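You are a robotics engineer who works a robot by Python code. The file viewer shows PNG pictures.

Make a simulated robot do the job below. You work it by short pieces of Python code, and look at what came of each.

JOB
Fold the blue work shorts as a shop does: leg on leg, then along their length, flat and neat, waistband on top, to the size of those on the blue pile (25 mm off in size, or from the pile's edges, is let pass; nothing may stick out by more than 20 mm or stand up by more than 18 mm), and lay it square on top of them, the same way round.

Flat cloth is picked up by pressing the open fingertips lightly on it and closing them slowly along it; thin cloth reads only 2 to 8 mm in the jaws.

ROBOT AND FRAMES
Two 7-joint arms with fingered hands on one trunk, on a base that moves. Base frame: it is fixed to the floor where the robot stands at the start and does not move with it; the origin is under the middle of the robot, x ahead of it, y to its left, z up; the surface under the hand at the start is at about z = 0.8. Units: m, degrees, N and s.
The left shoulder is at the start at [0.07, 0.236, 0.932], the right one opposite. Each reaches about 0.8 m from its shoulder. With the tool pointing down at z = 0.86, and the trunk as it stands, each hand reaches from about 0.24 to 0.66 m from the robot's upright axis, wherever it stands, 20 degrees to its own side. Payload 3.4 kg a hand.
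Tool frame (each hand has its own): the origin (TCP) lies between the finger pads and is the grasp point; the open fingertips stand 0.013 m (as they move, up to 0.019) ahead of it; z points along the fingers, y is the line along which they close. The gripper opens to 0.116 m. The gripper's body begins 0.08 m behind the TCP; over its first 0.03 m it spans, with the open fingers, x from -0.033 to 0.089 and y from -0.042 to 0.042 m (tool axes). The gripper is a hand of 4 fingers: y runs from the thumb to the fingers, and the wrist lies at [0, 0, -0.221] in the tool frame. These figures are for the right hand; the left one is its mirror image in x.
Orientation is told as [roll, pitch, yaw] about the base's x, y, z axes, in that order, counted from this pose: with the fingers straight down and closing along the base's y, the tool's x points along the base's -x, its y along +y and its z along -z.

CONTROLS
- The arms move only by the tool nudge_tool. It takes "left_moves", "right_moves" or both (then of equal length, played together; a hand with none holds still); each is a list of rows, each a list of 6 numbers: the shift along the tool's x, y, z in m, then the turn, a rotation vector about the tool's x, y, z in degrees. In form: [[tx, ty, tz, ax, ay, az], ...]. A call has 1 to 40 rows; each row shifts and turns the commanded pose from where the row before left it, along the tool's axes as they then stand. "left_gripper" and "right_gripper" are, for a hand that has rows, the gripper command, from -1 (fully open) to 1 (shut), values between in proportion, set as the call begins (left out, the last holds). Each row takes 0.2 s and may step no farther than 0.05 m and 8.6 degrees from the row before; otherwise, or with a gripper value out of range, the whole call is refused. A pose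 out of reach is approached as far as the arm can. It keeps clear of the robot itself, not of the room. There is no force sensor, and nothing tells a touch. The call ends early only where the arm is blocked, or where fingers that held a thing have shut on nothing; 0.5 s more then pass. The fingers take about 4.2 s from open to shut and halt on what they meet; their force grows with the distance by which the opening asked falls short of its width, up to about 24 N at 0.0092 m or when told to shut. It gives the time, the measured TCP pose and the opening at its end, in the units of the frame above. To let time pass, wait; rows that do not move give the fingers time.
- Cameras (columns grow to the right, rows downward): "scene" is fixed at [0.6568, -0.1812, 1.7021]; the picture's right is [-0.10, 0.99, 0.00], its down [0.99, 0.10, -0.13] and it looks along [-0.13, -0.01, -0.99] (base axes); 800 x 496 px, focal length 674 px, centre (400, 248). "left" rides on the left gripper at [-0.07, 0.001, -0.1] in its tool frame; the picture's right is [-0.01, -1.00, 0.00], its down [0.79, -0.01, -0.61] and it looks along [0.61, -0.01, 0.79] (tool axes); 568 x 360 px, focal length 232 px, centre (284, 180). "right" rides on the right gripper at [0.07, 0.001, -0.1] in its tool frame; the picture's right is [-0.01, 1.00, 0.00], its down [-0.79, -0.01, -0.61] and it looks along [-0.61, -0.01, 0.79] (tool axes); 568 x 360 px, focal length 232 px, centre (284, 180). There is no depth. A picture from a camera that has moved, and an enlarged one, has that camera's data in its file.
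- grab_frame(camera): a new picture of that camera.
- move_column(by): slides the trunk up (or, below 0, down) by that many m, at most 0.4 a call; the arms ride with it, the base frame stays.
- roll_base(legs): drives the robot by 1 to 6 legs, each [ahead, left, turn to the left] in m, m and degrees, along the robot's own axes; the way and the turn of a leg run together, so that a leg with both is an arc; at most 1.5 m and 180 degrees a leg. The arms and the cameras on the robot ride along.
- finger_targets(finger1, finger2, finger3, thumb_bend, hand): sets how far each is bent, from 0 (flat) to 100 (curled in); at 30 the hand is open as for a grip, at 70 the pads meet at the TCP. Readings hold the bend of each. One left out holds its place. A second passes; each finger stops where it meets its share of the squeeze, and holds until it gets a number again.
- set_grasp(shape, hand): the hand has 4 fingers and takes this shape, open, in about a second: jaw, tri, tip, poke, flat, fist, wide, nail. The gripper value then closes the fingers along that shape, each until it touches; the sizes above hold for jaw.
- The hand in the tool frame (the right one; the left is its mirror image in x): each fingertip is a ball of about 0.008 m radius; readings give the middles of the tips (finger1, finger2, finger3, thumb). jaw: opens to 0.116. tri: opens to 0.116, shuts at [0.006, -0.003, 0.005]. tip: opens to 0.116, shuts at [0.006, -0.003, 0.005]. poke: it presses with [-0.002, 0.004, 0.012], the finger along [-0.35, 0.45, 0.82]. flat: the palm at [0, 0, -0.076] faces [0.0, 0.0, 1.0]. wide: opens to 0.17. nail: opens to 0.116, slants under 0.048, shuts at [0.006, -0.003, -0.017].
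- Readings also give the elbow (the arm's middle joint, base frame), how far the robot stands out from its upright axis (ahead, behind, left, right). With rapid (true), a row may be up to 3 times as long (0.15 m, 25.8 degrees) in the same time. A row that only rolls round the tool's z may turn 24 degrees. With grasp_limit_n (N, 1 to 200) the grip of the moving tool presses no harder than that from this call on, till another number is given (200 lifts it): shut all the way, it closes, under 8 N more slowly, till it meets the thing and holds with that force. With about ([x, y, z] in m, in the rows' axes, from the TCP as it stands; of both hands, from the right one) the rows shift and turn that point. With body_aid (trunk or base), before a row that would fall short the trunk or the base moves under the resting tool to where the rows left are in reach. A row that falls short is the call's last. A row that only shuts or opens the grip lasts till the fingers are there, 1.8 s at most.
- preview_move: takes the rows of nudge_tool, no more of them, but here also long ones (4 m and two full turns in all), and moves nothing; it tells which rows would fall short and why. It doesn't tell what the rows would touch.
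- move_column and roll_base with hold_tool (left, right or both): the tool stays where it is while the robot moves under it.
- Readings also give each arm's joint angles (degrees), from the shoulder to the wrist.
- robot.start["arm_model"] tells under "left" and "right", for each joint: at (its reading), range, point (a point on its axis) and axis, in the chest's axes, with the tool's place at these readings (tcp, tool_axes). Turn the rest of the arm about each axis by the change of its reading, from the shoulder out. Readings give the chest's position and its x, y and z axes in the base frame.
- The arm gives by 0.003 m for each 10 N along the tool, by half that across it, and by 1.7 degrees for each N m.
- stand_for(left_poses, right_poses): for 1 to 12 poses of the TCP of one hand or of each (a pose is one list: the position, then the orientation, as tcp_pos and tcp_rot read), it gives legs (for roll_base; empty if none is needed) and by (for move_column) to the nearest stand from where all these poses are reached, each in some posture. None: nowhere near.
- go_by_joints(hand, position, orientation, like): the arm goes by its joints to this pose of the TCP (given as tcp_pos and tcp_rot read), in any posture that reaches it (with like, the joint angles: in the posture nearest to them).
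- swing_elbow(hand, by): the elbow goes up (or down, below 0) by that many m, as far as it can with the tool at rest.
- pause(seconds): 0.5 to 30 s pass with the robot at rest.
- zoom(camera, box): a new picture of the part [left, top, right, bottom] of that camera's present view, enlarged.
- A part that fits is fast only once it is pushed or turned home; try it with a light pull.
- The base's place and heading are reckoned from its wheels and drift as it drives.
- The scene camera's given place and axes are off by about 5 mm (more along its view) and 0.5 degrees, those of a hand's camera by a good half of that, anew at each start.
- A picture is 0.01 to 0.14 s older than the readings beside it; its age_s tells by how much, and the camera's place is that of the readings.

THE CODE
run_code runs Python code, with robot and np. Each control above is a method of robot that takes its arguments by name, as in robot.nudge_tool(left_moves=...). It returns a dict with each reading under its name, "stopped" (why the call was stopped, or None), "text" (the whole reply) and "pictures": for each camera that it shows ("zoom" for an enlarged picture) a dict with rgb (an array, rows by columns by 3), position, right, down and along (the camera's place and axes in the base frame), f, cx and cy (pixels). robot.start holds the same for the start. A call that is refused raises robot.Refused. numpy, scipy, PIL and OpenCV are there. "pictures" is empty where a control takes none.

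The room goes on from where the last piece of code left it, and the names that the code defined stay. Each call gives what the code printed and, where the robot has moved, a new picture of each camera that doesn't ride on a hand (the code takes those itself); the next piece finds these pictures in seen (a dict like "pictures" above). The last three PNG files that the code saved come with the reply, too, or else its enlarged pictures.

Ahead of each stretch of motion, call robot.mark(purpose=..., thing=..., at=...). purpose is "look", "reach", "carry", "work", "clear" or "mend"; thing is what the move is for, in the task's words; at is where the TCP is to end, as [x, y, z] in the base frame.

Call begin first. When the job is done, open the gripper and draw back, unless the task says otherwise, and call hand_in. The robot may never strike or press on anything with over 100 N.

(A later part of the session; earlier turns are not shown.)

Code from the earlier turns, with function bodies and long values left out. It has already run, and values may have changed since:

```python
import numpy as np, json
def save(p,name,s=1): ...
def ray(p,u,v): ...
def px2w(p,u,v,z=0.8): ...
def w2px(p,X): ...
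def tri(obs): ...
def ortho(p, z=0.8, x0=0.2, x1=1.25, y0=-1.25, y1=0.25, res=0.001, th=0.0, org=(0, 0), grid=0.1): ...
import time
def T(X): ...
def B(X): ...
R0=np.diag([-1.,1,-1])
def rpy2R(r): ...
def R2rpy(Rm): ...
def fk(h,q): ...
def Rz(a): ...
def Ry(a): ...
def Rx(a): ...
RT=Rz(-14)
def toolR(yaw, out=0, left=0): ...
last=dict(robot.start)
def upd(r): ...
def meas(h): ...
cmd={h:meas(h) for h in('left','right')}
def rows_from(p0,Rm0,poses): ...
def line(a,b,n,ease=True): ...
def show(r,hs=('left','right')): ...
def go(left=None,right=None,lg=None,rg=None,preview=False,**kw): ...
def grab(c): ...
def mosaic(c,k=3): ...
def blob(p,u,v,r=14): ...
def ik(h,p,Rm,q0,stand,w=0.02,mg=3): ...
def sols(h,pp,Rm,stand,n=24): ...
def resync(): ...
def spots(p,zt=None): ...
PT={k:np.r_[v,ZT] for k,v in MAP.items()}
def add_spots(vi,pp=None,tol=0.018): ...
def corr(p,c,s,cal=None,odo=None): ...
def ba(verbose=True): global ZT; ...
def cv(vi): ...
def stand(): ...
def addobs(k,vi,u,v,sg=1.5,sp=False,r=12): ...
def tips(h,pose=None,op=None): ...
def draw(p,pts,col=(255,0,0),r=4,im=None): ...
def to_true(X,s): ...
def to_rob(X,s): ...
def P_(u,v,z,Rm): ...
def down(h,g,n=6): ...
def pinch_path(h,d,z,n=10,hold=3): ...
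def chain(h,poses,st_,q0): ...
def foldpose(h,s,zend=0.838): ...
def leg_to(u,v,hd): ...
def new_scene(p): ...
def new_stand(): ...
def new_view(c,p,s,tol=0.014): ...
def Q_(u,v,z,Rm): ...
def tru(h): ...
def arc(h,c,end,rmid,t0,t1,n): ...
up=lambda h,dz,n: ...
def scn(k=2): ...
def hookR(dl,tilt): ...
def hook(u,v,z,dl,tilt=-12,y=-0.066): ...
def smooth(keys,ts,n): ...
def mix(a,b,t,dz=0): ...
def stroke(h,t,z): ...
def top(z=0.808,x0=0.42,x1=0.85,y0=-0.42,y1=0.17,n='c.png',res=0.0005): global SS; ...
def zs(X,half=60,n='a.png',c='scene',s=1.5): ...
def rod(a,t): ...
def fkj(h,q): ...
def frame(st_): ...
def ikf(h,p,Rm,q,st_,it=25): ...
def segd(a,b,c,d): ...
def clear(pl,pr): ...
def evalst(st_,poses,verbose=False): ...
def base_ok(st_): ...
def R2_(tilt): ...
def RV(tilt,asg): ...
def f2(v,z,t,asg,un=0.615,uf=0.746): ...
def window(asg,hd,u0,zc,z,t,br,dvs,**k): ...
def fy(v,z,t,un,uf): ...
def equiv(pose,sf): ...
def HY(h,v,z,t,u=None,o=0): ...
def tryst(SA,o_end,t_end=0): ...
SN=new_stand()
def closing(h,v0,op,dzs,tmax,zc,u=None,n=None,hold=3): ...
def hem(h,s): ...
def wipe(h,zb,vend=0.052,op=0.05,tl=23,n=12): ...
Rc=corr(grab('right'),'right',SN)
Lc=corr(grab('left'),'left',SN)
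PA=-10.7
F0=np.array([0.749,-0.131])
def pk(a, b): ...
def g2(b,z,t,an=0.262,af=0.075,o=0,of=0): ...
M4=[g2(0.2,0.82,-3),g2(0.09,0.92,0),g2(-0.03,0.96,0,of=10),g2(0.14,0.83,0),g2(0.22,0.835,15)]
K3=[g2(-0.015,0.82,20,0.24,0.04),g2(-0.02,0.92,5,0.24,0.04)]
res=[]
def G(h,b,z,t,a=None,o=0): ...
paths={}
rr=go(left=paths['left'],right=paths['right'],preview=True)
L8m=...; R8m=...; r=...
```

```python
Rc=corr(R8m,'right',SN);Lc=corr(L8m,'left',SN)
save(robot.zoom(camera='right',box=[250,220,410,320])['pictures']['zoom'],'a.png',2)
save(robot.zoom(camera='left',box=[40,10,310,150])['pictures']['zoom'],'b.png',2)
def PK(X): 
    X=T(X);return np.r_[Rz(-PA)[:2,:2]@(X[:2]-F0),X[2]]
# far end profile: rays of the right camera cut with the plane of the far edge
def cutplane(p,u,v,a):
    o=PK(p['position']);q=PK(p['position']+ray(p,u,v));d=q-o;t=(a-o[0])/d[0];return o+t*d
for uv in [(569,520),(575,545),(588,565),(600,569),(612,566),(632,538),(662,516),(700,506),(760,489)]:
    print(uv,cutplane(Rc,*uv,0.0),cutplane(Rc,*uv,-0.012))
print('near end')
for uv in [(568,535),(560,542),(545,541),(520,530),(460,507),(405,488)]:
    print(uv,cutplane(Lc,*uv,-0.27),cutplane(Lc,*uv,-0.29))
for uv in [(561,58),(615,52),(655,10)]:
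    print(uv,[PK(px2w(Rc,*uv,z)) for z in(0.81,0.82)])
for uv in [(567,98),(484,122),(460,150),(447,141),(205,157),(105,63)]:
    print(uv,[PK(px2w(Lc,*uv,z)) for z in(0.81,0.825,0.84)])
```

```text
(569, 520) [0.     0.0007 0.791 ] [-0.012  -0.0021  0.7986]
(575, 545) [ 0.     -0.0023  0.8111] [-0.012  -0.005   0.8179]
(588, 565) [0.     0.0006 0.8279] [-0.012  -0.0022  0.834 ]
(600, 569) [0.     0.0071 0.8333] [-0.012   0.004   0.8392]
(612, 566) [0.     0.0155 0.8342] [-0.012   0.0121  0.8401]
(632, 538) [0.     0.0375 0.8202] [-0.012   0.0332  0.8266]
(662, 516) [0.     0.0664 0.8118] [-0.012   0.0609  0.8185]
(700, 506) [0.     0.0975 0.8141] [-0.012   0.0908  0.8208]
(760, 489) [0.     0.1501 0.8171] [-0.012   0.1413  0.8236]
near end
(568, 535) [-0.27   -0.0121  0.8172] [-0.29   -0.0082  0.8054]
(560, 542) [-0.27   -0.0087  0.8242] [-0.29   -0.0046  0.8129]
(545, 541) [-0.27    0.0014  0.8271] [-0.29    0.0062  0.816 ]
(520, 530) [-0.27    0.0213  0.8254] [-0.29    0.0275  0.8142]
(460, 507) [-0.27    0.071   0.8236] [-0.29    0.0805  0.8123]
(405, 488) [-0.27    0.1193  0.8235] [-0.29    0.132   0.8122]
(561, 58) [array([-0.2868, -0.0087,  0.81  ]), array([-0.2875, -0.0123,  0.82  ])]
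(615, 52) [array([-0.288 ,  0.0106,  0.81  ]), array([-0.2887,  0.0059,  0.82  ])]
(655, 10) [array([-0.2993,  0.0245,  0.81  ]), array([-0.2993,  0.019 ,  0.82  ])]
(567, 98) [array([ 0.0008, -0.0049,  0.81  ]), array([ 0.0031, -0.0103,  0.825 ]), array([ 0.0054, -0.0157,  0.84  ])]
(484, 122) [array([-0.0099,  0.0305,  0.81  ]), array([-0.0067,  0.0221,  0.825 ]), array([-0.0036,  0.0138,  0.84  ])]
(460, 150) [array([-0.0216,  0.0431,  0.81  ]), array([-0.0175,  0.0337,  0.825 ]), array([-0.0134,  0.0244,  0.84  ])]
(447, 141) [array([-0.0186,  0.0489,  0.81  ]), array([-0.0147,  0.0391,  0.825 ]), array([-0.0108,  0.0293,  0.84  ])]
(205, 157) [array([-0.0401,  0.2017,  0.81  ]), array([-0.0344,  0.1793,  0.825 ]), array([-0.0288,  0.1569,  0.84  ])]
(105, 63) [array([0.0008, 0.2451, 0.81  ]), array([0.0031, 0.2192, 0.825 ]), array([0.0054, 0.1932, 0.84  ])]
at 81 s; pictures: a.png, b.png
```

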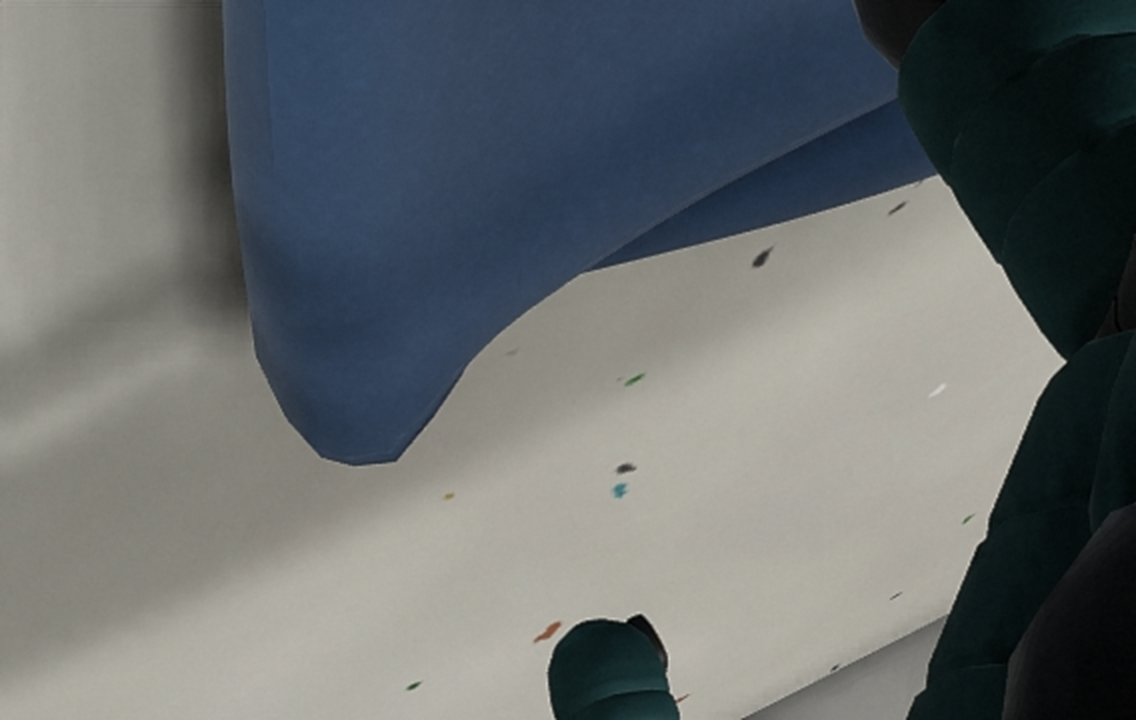

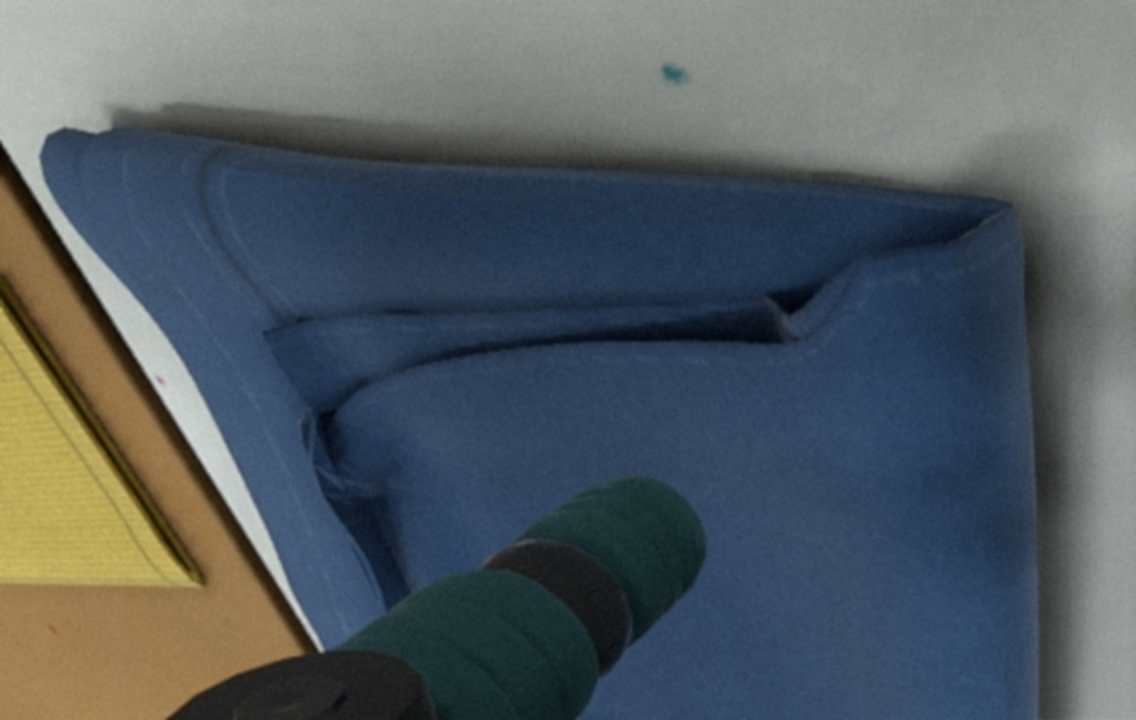

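```python
p3=cv(3)
for z in (0.825,0.832):
    print(z,'far edge',[T(px2w(p3,*uv,z))[:2].round(4) for uv in [(765,600),(660,586),(557,572)]],'fold',[T(px2w(p3,*uv,z))[:2].round(4) for uv in [(779,560),(800,440),(826,262)]])
print({k:PT[k].round(4) for k in PT if k.startswith('p_')})
print('fold corner near top',T(tri([(p3,826,261),(cv(0),118,553),(cv(4),872,214)])[0]))
QA=2.8;FP=np.array([1.029,-0.458])   # pile: far fold corner; b runs from the fold toward the waistband (-v)
def pp(a,b): return FP+(Rz(QA)[:2,:2]@[-a,-b])
def g3(b,z,t,o=0,of=0,an=0.235,af=0.045):
    return {'right':(B([*pp(an,b),z]),RT@Rz(QA)@Rx(t)@Ry(-o)@R0),'left':(B([*pp(af,b),z]),RT@Rz(QA)@Rx(t)@Ry(-of)@R0)}
Q0={'right':np.array([80,30,-80,70,80,-88,-60.]),'left':np.array([90,15,-95,60,-85,85,-25.])}
for t0_,t1_,o in ((-40,-35,0),(-45,-30,6)):
    LAY=[g3(0.31,1.05,t0_,o,o),g3(0.18,0.96,(t0_+t1_)/2,o,o),g3(0.043,0.85,t1_,o/2,o/2)]
    res=[]
    for hd in (-34,-28,-22,-16,-10):
      for u0 in (0.36,0.38,0.40,0.42):
        for v0 in (-0.54,-0.51,-0.48,-0.45,-0.42,-0.39):
          for zc in (1.10,1.16):
            s=(u0,v0,hd,zc);b=base_ok(s)
            if b<0.025: continue
            res.append((s,b,evalst(s,LAY)))
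    res.sort(key=lambda x:-x[2][0])
    for s,b,a in res[:6]: print(s,round(b,3),np.round(a,2))
    evalst(res[0][0],LAY,True)
```

```text
0.825 far edge [array([ 1.0312, -0.459 ]), array([ 1.0366, -0.5436]), array([ 1.0415, -0.624 ])] fold [array([ 0.9871, -0.4555]), array([ 0.879 , -0.4607]), array([ 0.7591, -0.4695])]
0.832 far edge [array([ 1.0248, -0.4594]), array([ 1.0302, -0.5426]), array([ 1.0349, -0.6217])] fold [array([ 0.9815, -0.456 ]), array([ 0.8751, -0.4611]), array([ 0.7572, -0.4698])]
{'p_hem0': array([ 0.732 , -0.6581,  0.7989]), 'p_hem1': array([ 0.7362, -0.6565,  0.8149]), 'p_hem2': array([ 0.7555, -0.6685,  0.8185]), 'p_wb0': array([ 0.8546, -0.7316,  0.805 ]), 'p_wb1': array([ 0.857 , -0.7325,  0.8208]), 'p_wbfar': array([ 1.0445, -0.7246,  0.8238])}
fold corner near top [ 0.7566 -0.4683  0.8245]
(0.42, -0.51, -10, 1.1) 0.027 [-8.04  0.04]
(0.42, -0.51, -10, 1.16) 0.027 [-13.55   0.04]
(0.42, -0.48, -10, 1.16) 0.037 [-17.21   0.04]
(0.36, -0.45, -34, 1.1) 0.034 [-17.52   0.06]
(0.36, -0.45, -34, 1.16) 0.034 [-18.47   0.06]
(0.38, -0.39, -28, 1.16) 0.04 [-19.49   0.03]
   right [ 0.809 -0.779  1.05 ] [ 135.   26. -115.  109.  105. -111.  -35.] 0.0 elbow z 1.27
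   left [ 0.999 -0.77   1.05 ] [101. -15. -75.  21. -72.  73. -41.] 0.0 elbow z 1.15
     clear 0.037
   right [ 0.803 -0.649  0.96 ] [ 124.    2. -113.   99.  111. -102.  -18.] 0.0 elbow z 1.24
   left [ 0.993 -0.64   0.96 ] [ 89.  23. -80.  73. -76.  65. -30.] 0.0 elbow z 1.1
     clear 0.062
   right [ 0.796 -0.512  0.85 ] [  98.  -22. -109.   72.   97. -106.  -12.] 8.0 elbow z 1.12
   left [ 0.986 -0.503  0.85 ] [ 76.  46. -81.  89. -78.  60. -41.] 0.0 elbow z 1.05
     clear 0.045
(0.4, -0.45, -16, 1.16) 0.045 [7.42 0.06]
(0.4, -0.42, -22, 1.1) 0.033 [6.57 0.06]
(0.42, -0.48, -10, 1.16) 0.037 [6.35 0.06]
(0.4, -0.42, -22, 1.16) 0.033 [6.05 0.07]
(0.4, -0.48, -10, 1.16) 0.053 [5.64 0.04]
(0.42, -0.48, -10, 1.1) 0.037 [4.61 0.06]
   right [ 0.809 -0.779  1.05 ] [ 121.   28. -114.  111.   83. -107.  -38.] 0.0 elbow z 1.28
   left [ 0.999 -0.77   1.05 ] [ 92.  -7. -79.  35. -80.  56. -32.] 0.0 elbow z 1.17
     clear 0.057
   right [ 0.803 -0.649  0.96 ] [ 114.    6. -115.  103.   91.  -98.  -21.] 0.0 elbow z 1.26
   left [ 0.993 -0.64   0.96 ] [ 85.  23. -85.  74. -88.  54. -21.] 0.0 elbow z 1.14
     clear 0.071
   right [ 0.796 -0.512  0.85 ] [  90.  -16. -111.   78.   83.  -97.  -16.] 0.0 elbow z 1.15
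   left [ 0.986 -0.503  0.85 ] [ 74.  41. -87.  84. -88.  54. -32.] 0.0 elbow z 1.1
     clear 0.061
at 81 s; pictures: none, as the robot has not moved
```

```python
QA=3.0;FP=np.array([1.031,-0.454])
resync()
AH={'right':0.239,'left':0.05};BH={'right':0.0155,'left':0.0195}
g={h:G(h,BH[h],0.8155,6.5,a=AH[h]) for h in cmd}
pl,pr=down('left',g['left'],8),down('right',g['right'],8)
rr=go(left=pl,right=pr,preview=True)
if 'every row' in rr['text']:
    r=go(left=pl,right=pr,lg=0.035,rg=0.035)
    for h in cmd: print([PK(x).round(4) for x in to_true(tips(h),SN)])
    save(mosaic('right',2),'a.png');save(mosaic('left',2),'b.png')
```

```text
every row is in reach
left fingertips at the last pose, as now bent (base frame): [[0.695, -0.225, 0.816], [0.66, -0.209, 0.816], [0.625, -0.292, 0.805], [0.659, -0.307, 0.805]]
right fingertips at the last pose, as now bent (base frame): [[0.485, -0.137, 0.816], [0.52, -0.153, 0.816], [0.484, -0.236, 0.805], [0.45, -0.221, 0.805]]
t 83.2 stopped None
left T [ 0.7019 -0.0922  0.8173] err mm [-0.  -0.4  1.8] rot err [ 0.1 -0.2  0. ] open 0.0552 bend [51.0, 51.0, 51.0, 51.0] q [96.1, 38.9, -107.5, 106.9, -90.8, 82.0, -9.3] elbow [0.6649 0.1771 1.113 ]
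right T [ 0.5151 -0.0642  0.8176] err mm [0.3 0.8 2.1] rot err [0.  0.1 0.3] open 0.0552 bend [51.0, 51.0, 51.0, 51.0] q [79.3, 1.0, -94.2, 111.3, 77.6, -83.4, 7.3] elbow [ 0.4715 -0.3905  1.045 ]
base T [ 0.2408 -0.0659] -22.6 chest [0.2192, -0.1217, 1.0976] [0.0017, -0.0007, 1.0]
[array([-0.0309,  0.0558,  0.8181]), array([-0.0685,  0.0555,  0.8172]), array([-0.0693, -0.0167,  0.8099]), array([-0.0318, -0.0164,  0.8091])]
[array([-0.258 ,  0.052 ,  0.8182]), array([-0.2196,  0.0527,  0.8176]), array([-0.2202, -0.0185,  0.81  ]), array([-0.256 , -0.018 ,  0.8097])]
at 83 s; pictures: scene, a.png, b.png
```

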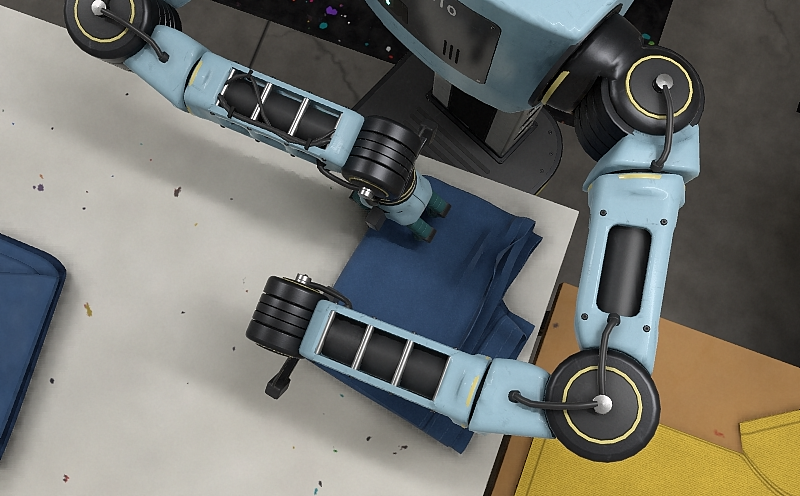

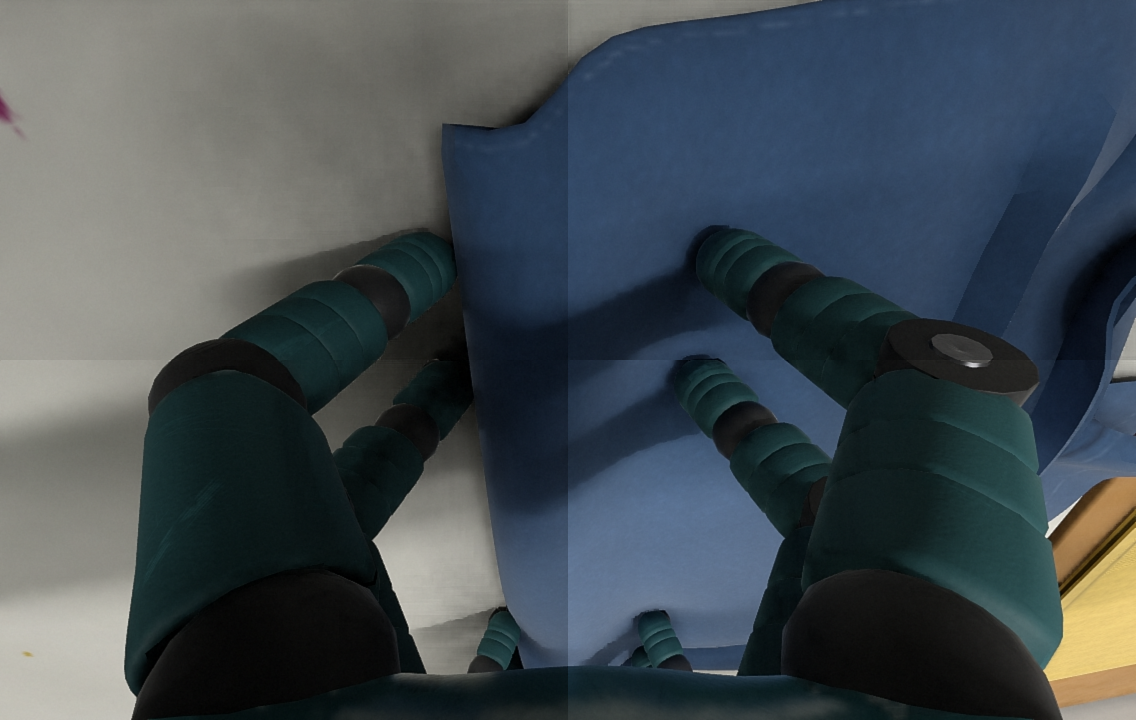

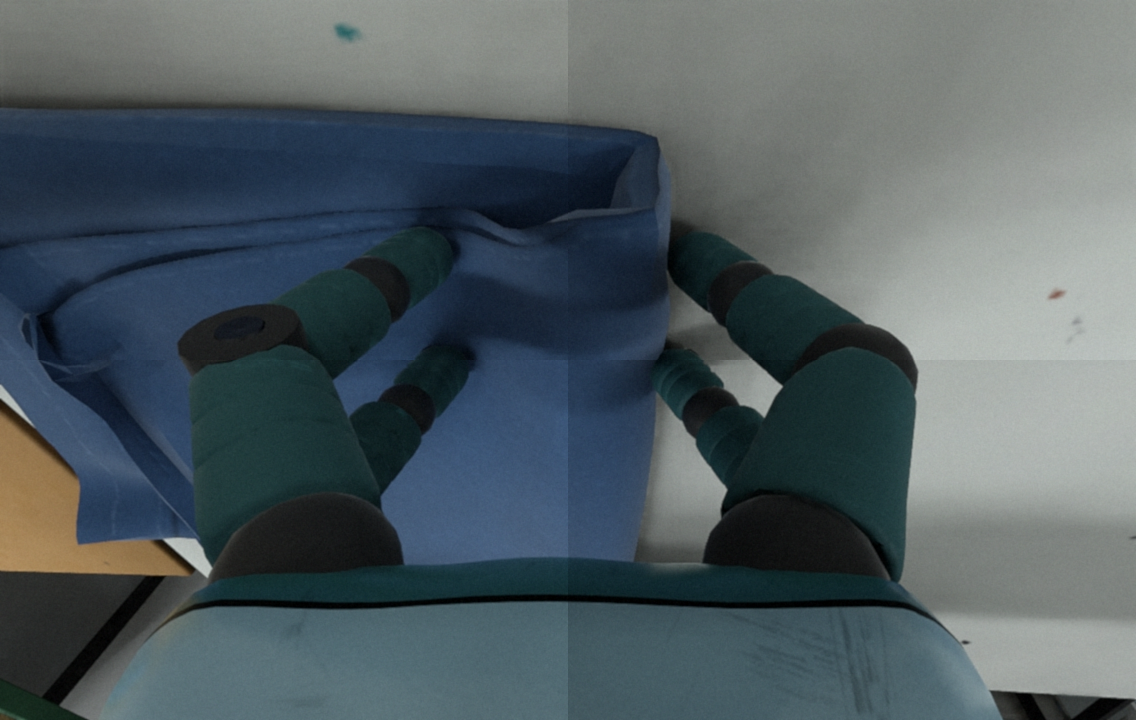

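```python
def closingG(h,op=0.055,dzs=0.008,tmax=13,zc=0.8155,hold=4):
    n=9;out=[]
    for i in range(1,n+hold+1):
        t=min(1,i/n);sep=op+0.016-(op-0.006)*t
        tl=min(tmax,np.degrees(np.arcsin(min(0.9,dzs/sep))))
        out.append(G(h,BH[h]+(op-0.006)/2*t,zc-0.3*(dzs-sep*np.sin(np.radians(tl))),tl,a=AH[h]))
    return out
pl,pr=closingG('left'),closingG('right')
rr=go(left=pl,right=pr,preview=True)
if 'every row' in rr['text']:
    r=go(left=pl,right=pr,lg=1,rg=1)
    print(last['left_fingertips'],last['right_fingertips'])
    save(mosaic('right',2),'a.png');save(mosaic('left',2),'b.png')
```

```text
every row is in reach
left fingertips at the last pose, as now bent (base frame): [[0.701, -0.211, 0.819], [0.666, -0.196, 0.818], [0.638, -0.26, 0.802], [0.672, -0.275, 0.803]]
right fingertips at the last pose, as now bent (base frame): [[0.491, -0.124, 0.819], [0.526, -0.139, 0.819], [0.498, -0.204, 0.802], [0.465, -0.188, 0.803]]
t 86.7 stopped None
left T [ 0.7047 -0.0685  0.818 ] err mm [-1.2 -0.7  3.4] rot err [-0.2 -0.1 -0.1] open 0.0176 bend [69.0, 72.0, 63.0, 64.0] q [97.0, 38.5, -109.2, 106.7, -91.2, 86.8, -9.3] elbow [0.6654 0.1752 1.116 ]
right T [ 0.5194 -0.0401  0.8183] err mm [0.6 0.6 3.7] rot err [ 0.2 -0.4  0.1] open 0.0144 bend [70.0, 73.0, 61.0, 66.0] q [77.0, 1.5, -93.5, 111.5, 74.4, -78.2, 7.1] elbow [ 0.4688 -0.3922  1.034 ]
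base T [ 0.2408 -0.0658] -22.6 chest [0.2183, -0.1213, 1.0974] [0.0009, -0.0004, 1.0]
[[-0.0189, 0.0112, 0.0023], [0.0192, 0.0057, 0.0019], [0.0188, -0.0197, 0.0019], [-0.018, -0.0148, 0.0032]] [[0.0193, 0.0104, 0.0028], [-0.0196, 0.0027, 0.0022], [-0.0191, -0.0214, 0.0019], [0.0194, -0.0125, 0.0033]]
at 87 s; pictures: scene, a.png, b.png
```

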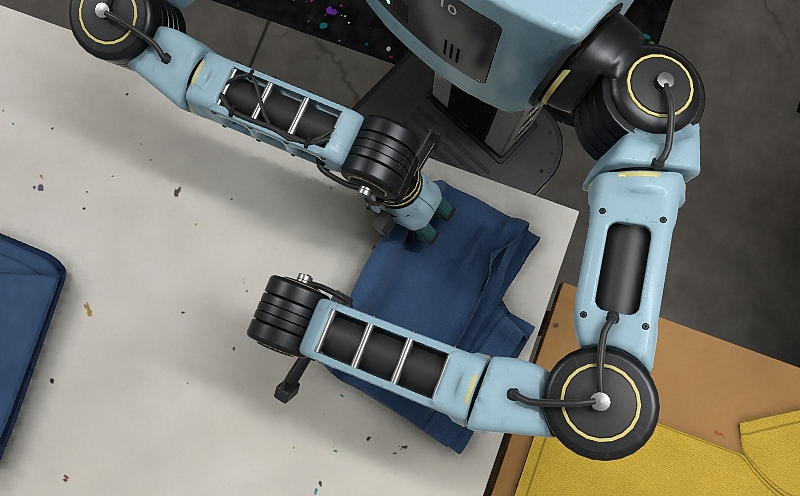

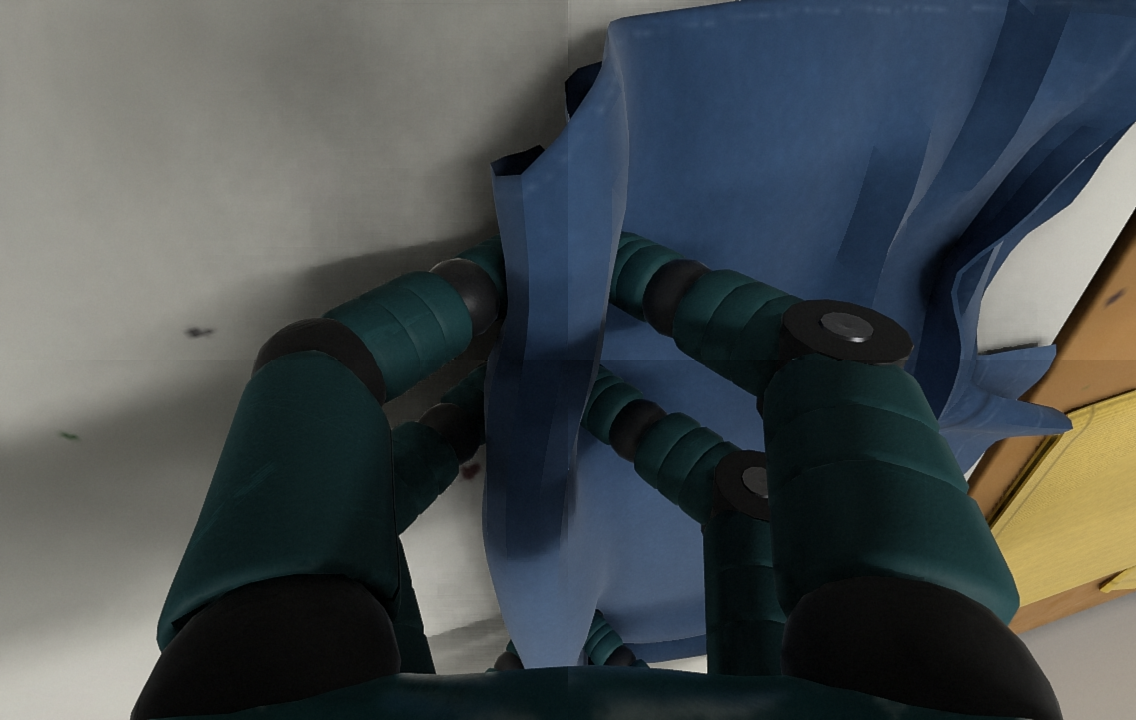

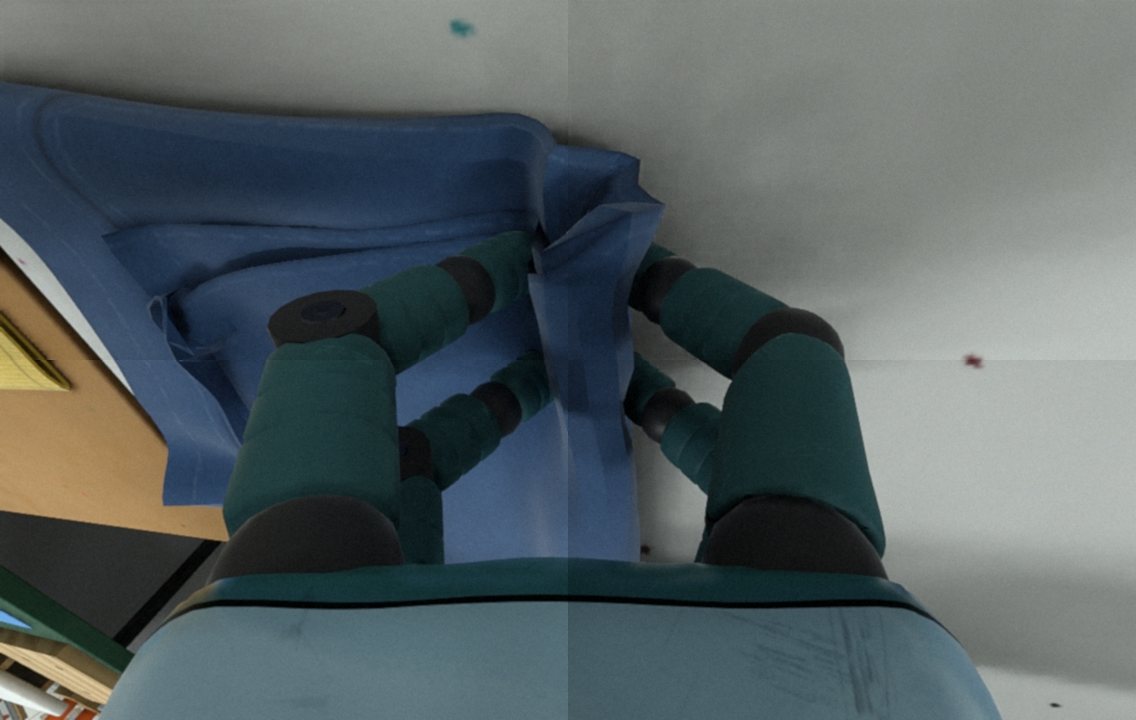

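```python
resync()
def L3(h,b,z,t,o=0,da=0):
    return Q_(*pp(AH[h]+da-0.003,b),z,RT@Rz(QA)@Rx(t)@Ry(-o)@R0)
LK=[(0.315,1.075,-42,5),(0.32,1.035,-42,5),(0.18,0.96,-38,4),(0.046,0.85,-32,2),(-0.02,0.85,-15,2)]
def carry(SB,n1=7,n2=18):
    out={}
    for h in cmd:
        a=cmd[h];g=equiv(L3(h,*LK[0]),SB)
        k1=(a[0]+B([0.003,-0.005,0.11]),mix(a,g,0.2)[1]);k2=mix(a,g,0.45);k2=(np.r_[k2[0][:2],1.065],mix(a,g,0.62)[1])
        out[h]=smooth([a,k1,k2,g],[0,n1,n1+9,n1+n2],n1+n2)
    return out
for SB in [(0.40,-0.44,-19,1.10),(0.40,-0.43,-22,1.10),(0.40,-0.46,-16,1.10),(0.41,-0.455,-16,1.10)]:
    c=carry(SB);full={h:c[h]+[equiv(L3(h,*k),SB) for k in LK[1:]] for h in cmd}
    t=robot.preview_move(**{h+'_moves':rows_from(*cmd[h],full[h]) for h in cmd})['text'];print(SB,round(base_ok(SB),3),'|'.join(l for l in t.split('\n') if 'fingertips' not in l))
```

```text
(0.4, -0.44, -19, 1.1) 0.039 left hand would fall short: row 25, 26 (row 25: the arm is stretched; short by 0.019 m and 2.0 degrees; another posture of the arm reaches the last pose; with body_aid the robot looks for a place from which the rows are in reach)
(0.4, -0.43, -22, 1.1) 0.033 left hand would fall short: row 25 (row 25: the arm is stretched; short by 0.008 m and 1.0 degrees; another posture of the arm reaches the last pose; with body_aid the robot looks for a place from which the rows are in reach)
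(0.4, -0.46, -16, 1.1) 0.045 left hand would fall short: row 25, 26 (row 25: the arm is stretched; short by 0.02 m and 2.0 degrees; another posture of the arm reaches the last pose; with body_aid the robot looks for a place from which the rows are in reach)
(0.41, -0.455, -16, 1.1) 0.035 left hand would fall short: row 25 (row 25: the arm is stretched; short by 0.012 m and 1.0 degrees; another posture of the arm reaches the last pose; with body_aid the robot looks for a place from which the rows are in reach)
at 87 s; pictures: scene
```

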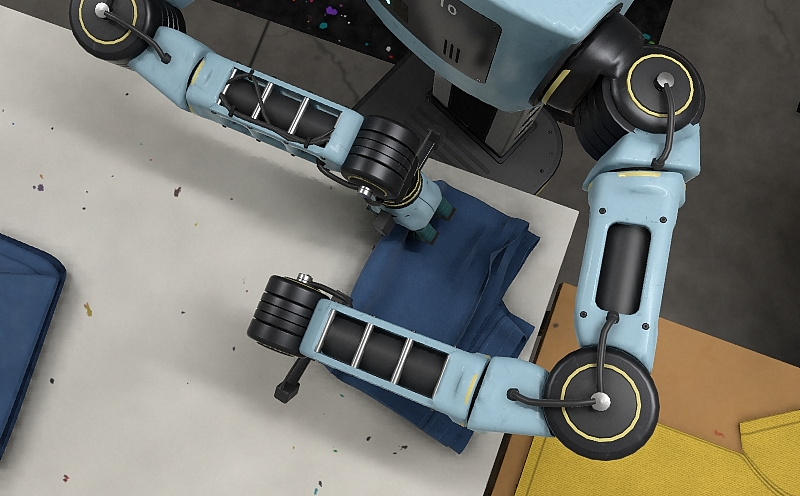

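```python
LK=[(0.29,1.075,-48,6),(0.315,1.035,-48,6),(0.18,0.96,-40,4),(0.046,0.85,-32,2),(-0.02,0.85,-15,2)]
for SB in [(0.40,-0.44,-21,1.10),(0.40,-0.455,-20,1.10),(0.39,-0.455,-22,1.10),(0.39,-0.47,-20,1.10),(0.39,-0.43,-21,1.10)]:
    c=carry(SB);full={h:c[h]+[equiv(L3(h,*k),SB) for k in LK[1:]] for h in cmd}
    t=robot.preview_move(**{h+'_moves':rows_from(*cmd[h],full[h]) for h in cmd})['text'];print(SB,round(base_ok(SB),3),'|'.join(l for l in t.split('\n') if 'fingertips' not in l))
```

```text
(0.4, -0.44, -21, 1.1) 0.035 every row is in reach
(0.4, -0.455, -20, 1.1) 0.037 right hand would fall short: row 29 (row 29: the arm would meet the robot's body; short by 0.067 m and 18.0 degrees; no clear posture reaches the last pose from here; it does with the base 0.071 m ahead and 0.071 to the left; it does with the tool turned by [8.0, -12.0, 3.0] degrees about the base axes; with body_aid the robot looks for a place from which the rows are in reach)
(0.39, -0.455, -22, 1.1) 0.043 right hand would fall short: row 28, 29 (row 28: joint 2 at its end (1 is at the shoulder); short by 0.029 m and 1.0 degrees; no clear posture reaches the last pose from here; it does with the base 0.071 m ahead and 0.071 to the left; it does with the tool turned by [9.0, -12.0, 3.0] degrees about the base axes; with body_aid the robot looks for a place from which the rows are in reach)
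(0.39, -0.47, -20, 1.1) 0.034 right hand would fall short: row 28, 29 (row 28: the arm would meet the robot's body; short by 0.054 m and 3.0 degrees; no clear posture reaches the last pose from here; it does with the base 0.071 m ahead and 0.071 to the left; it does with the tool turned by [8.0, -12.0, 3.0] degrees about the base axes; with body_aid the robot looks for a place from which the rows are in reach)
(0.39, -0.43, -21, 1.1) 0.045 every row is in reach
at 87 s; pictures: scene
```

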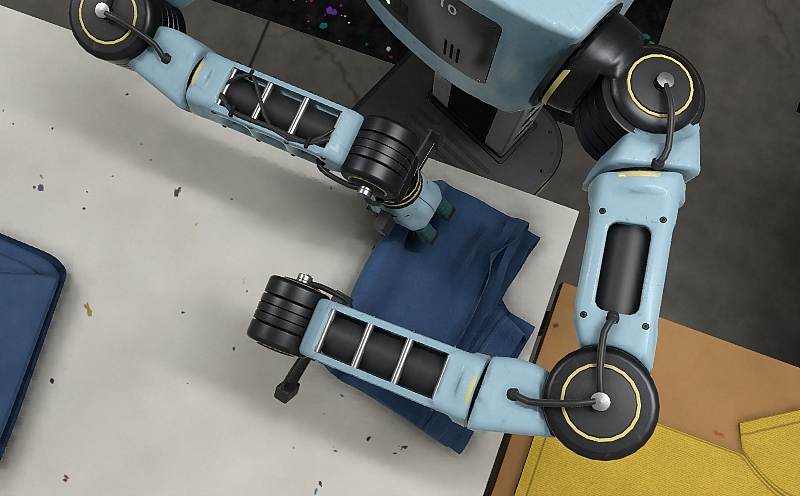

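```python
SB=(0.395,-0.43,-21,1.10);c=carry(SB)
robot.mark(purpose='carry',thing='folded shorts onto the blue pile',at=list(map(float,L3('right',*LK[3])[0])))
r=go(left=c['left'][:9],right=c['right'][:9])
save(grab('right'),'a.png',2);save(grab('left'),'b.png',2)
```

```text
t 89.3 stopped None
left T [ 0.715  -0.0858  0.9592] err mm [ 1.2  0.6 -4.3] rot err [ 0.4 -0.1  0. ] open 0.0168 bend [69.0, 72.0, 62.0, 64.0] q [109.5, 50.0, -97.3, 111.9, -77.9, 87.5, -11.3] elbow [0.6421 0.2312 1.16  ]
right T [ 0.5299 -0.0591  0.9594] err mm [ 1.5  0.4 -4.3] rot err [0.2 0.8 0.1] open 0.0136 bend [70.0, 73.0, 61.0, 66.0] q [100.6, -9.4, -81.5, 100.4, 99.1, -99.2, 3.2] elbow [ 0.4822 -0.3425  1.151 ]
base T [ 0.2408 -0.0659] -22.6 chest [0.2205, -0.1217, 1.0975] [0.0031, -0.0007, 1.0]
at 90 s; pictures: scene, a.png, b.png
```

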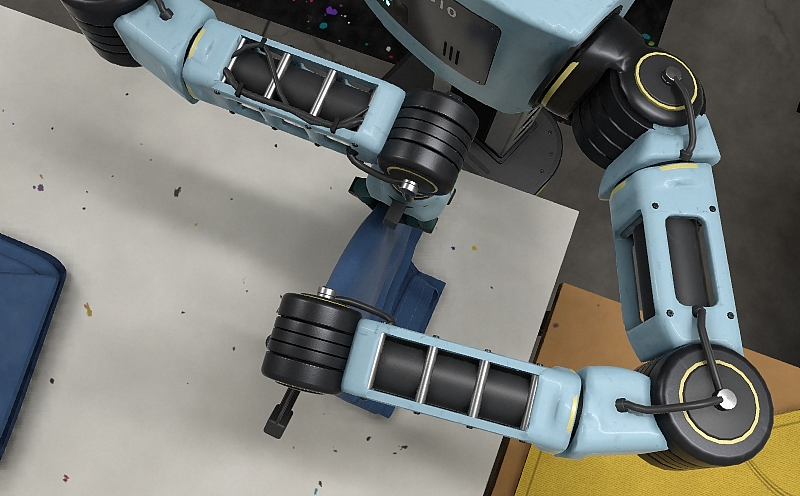

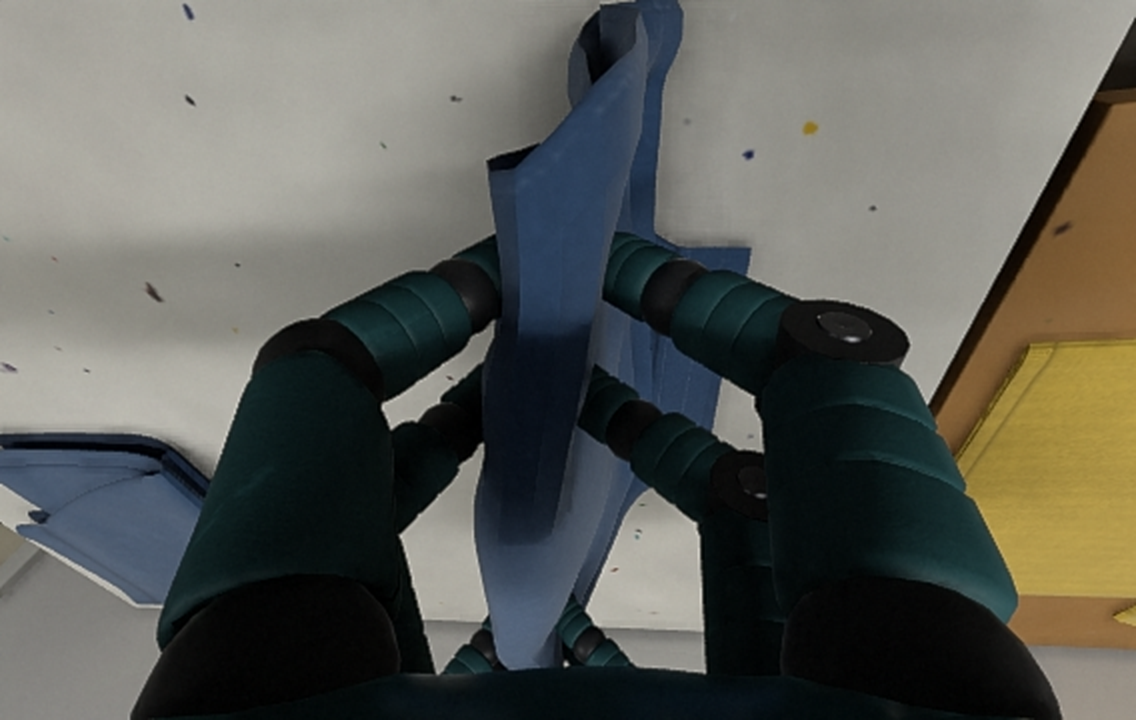

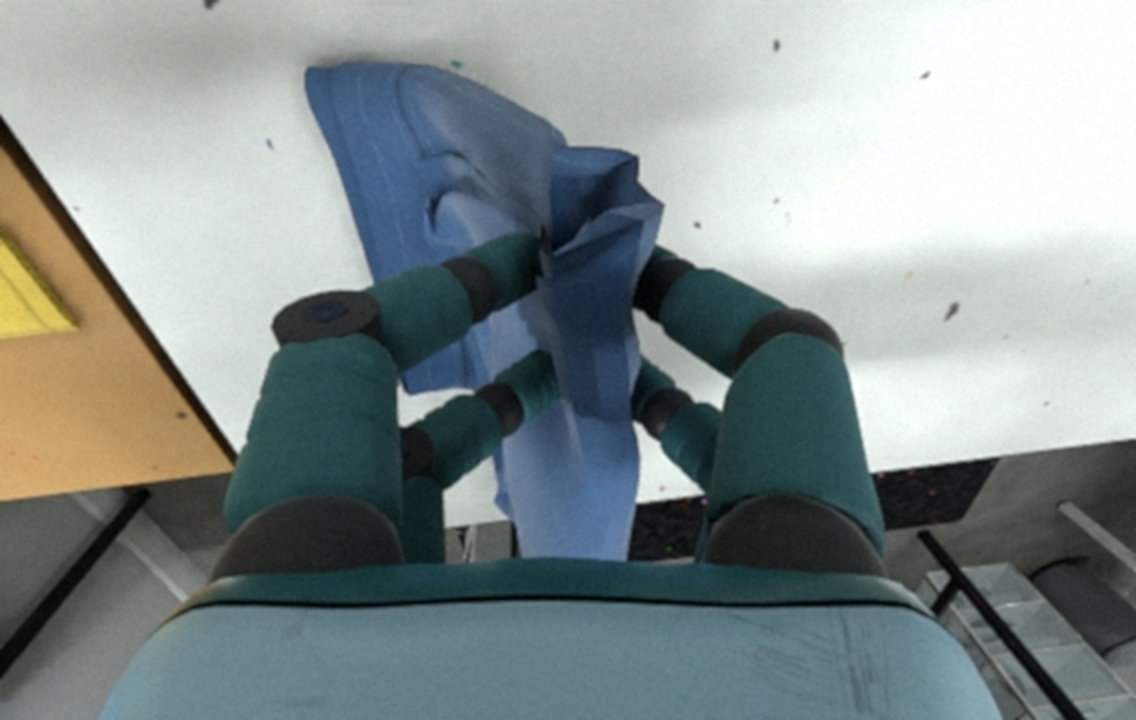

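```python
off={h:meas(h)[0]-cmd[h][0] for h in cmd};resync()
def blend(h,ps):
    n=len(ps);return [(p+off[h]*max(0,1-(i+1)/5),Rm) for i,(p,Rm) in enumerate(ps)]
r=go(left=blend('left',c['left'][9:]),right=blend('right',c['right'][9:]))
save(mosaic('right',2),'a.png');save(mosaic('left',2),'b.png');save(mosaic('scene',2),'c.png')
```

```text
t 94.0 stopped None
left T [ 0.8485 -0.3837  1.0741] err mm [-0.8 -2.3  1.7] rot err [ 0.   0.1 -0.3] open 0.0164 bend [70.0, 72.0, 63.0, 64.0] q [100.5, 6.0, -82.2, 43.1, -72.6, 58.0, -27.3] elbow [0.6447 0.0226 1.152 ]
right T [ 0.6593 -0.391   1.0749] err mm [-1.3 -0.7  2.5] rot err [ 0.2 -0.1 -0.1] open 0.0132 bend [71.0, 74.0, 61.0, 66.0] q [136.1, 10.6, -119.2, 93.6, 95.2, -101.0, -51.8] elbow [ 0.3888 -0.4101  1.285 ]
base T [ 0.2408 -0.0659] -22.6 chest [0.2204, -0.1235, 1.0976] [0.003, -0.0024, 1.0]
at 97 s; pictures: scene, a.png, b.png, c.png
```

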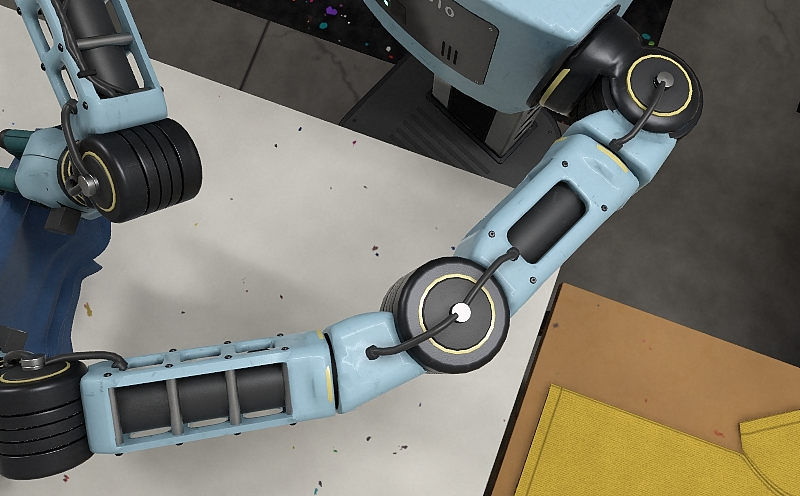

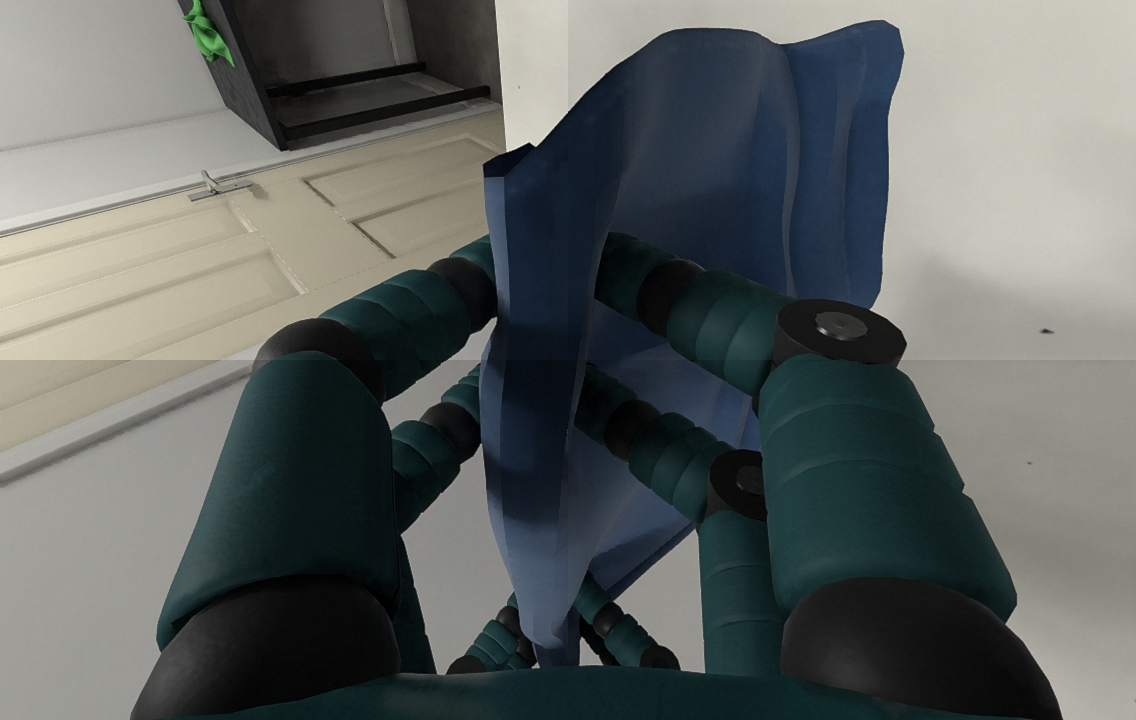

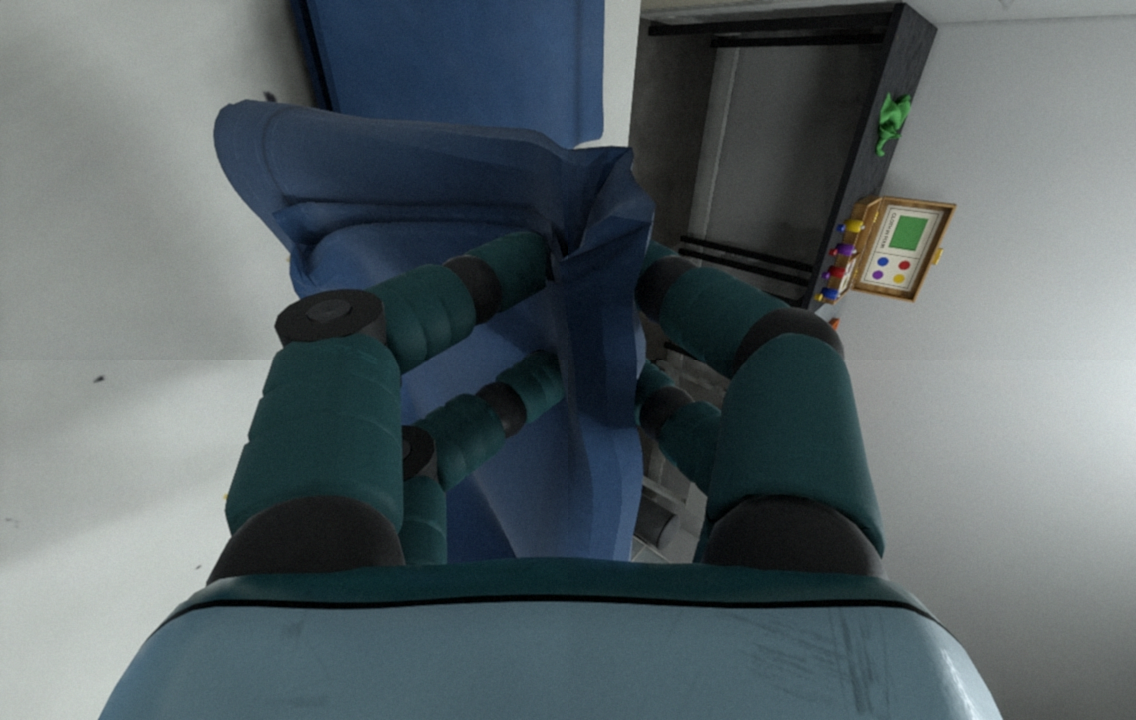

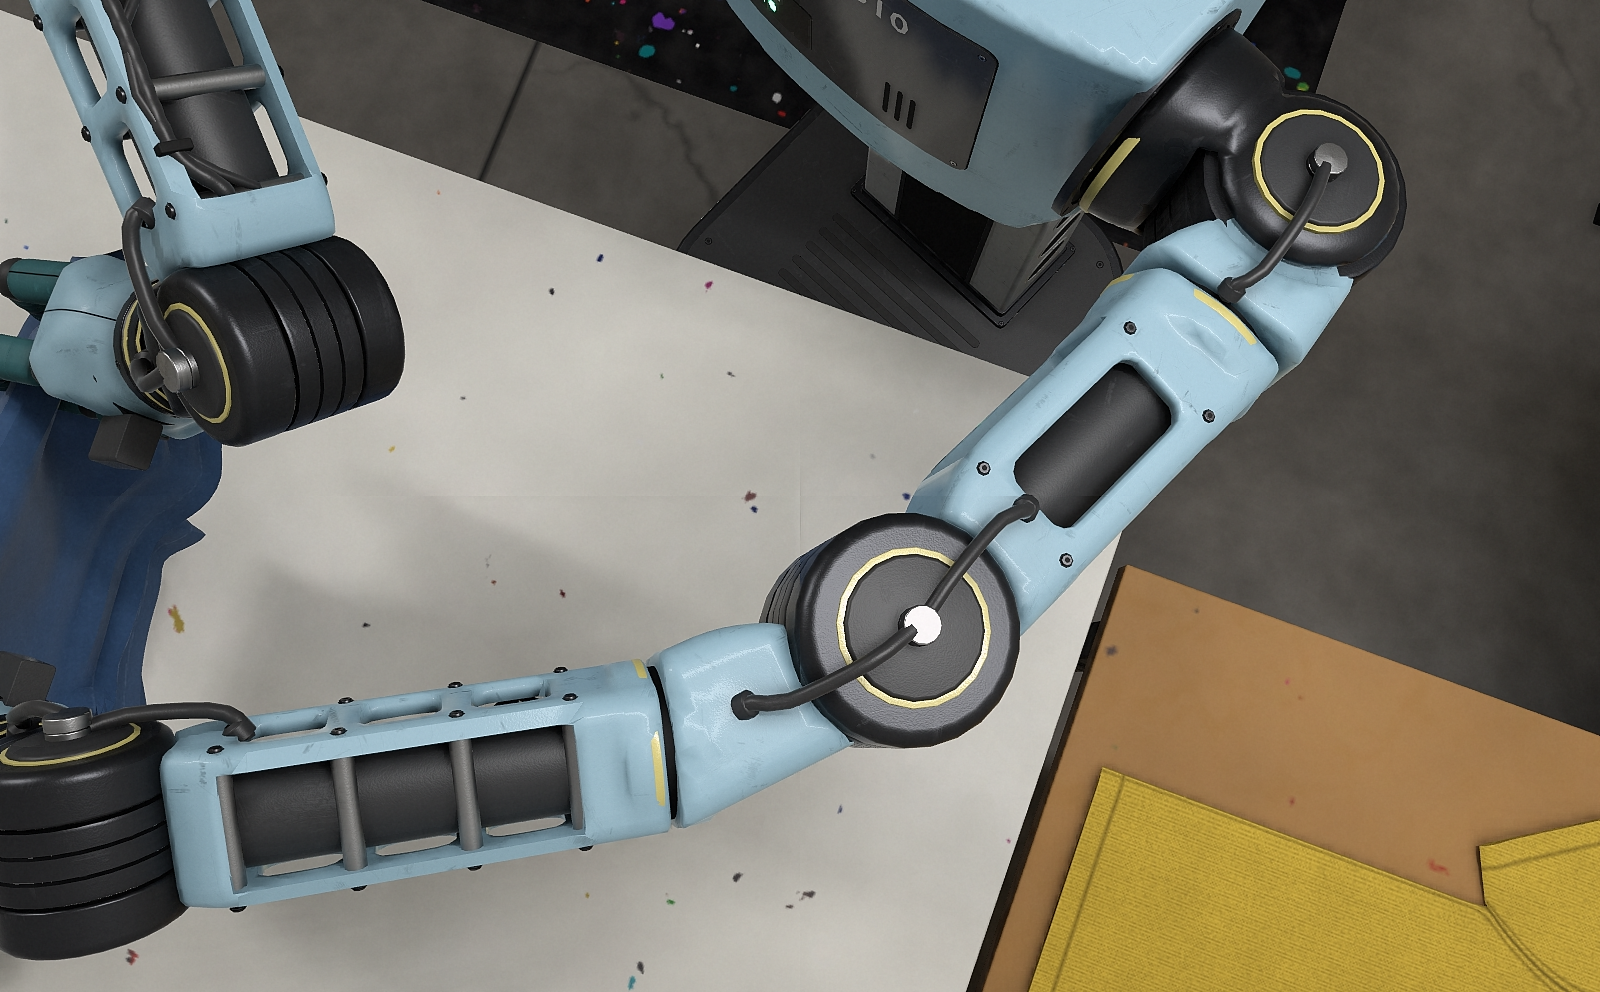

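```python
resync()
zr=robot.zoom(camera='right',box=[290,0,480,190])['pictures']['zoom'];save(zr,'a.png',2);zr=corr(zr,'right',SN)
zl=robot.zoom(camera='left',box=[90,35,290,165])['pictures']['zoom'];save(zl,'b.png',2);zl=corr(zl,'left',SN)
zz=robot.zoom(camera='scene',box=[0,170,200,370])['pictures']['zoom'];save(zz,'c.png',1.5);zz=corr(zz,'scene',0)
for h in cmd: print(h,T(to_true(meas(h)[0],SN)))
```

```text
left [ 0.8435 -0.3976  1.0741]
right [ 0.6541 -0.4007  1.0749]
at 97 s; pictures: a.png, b.png, c.png
```

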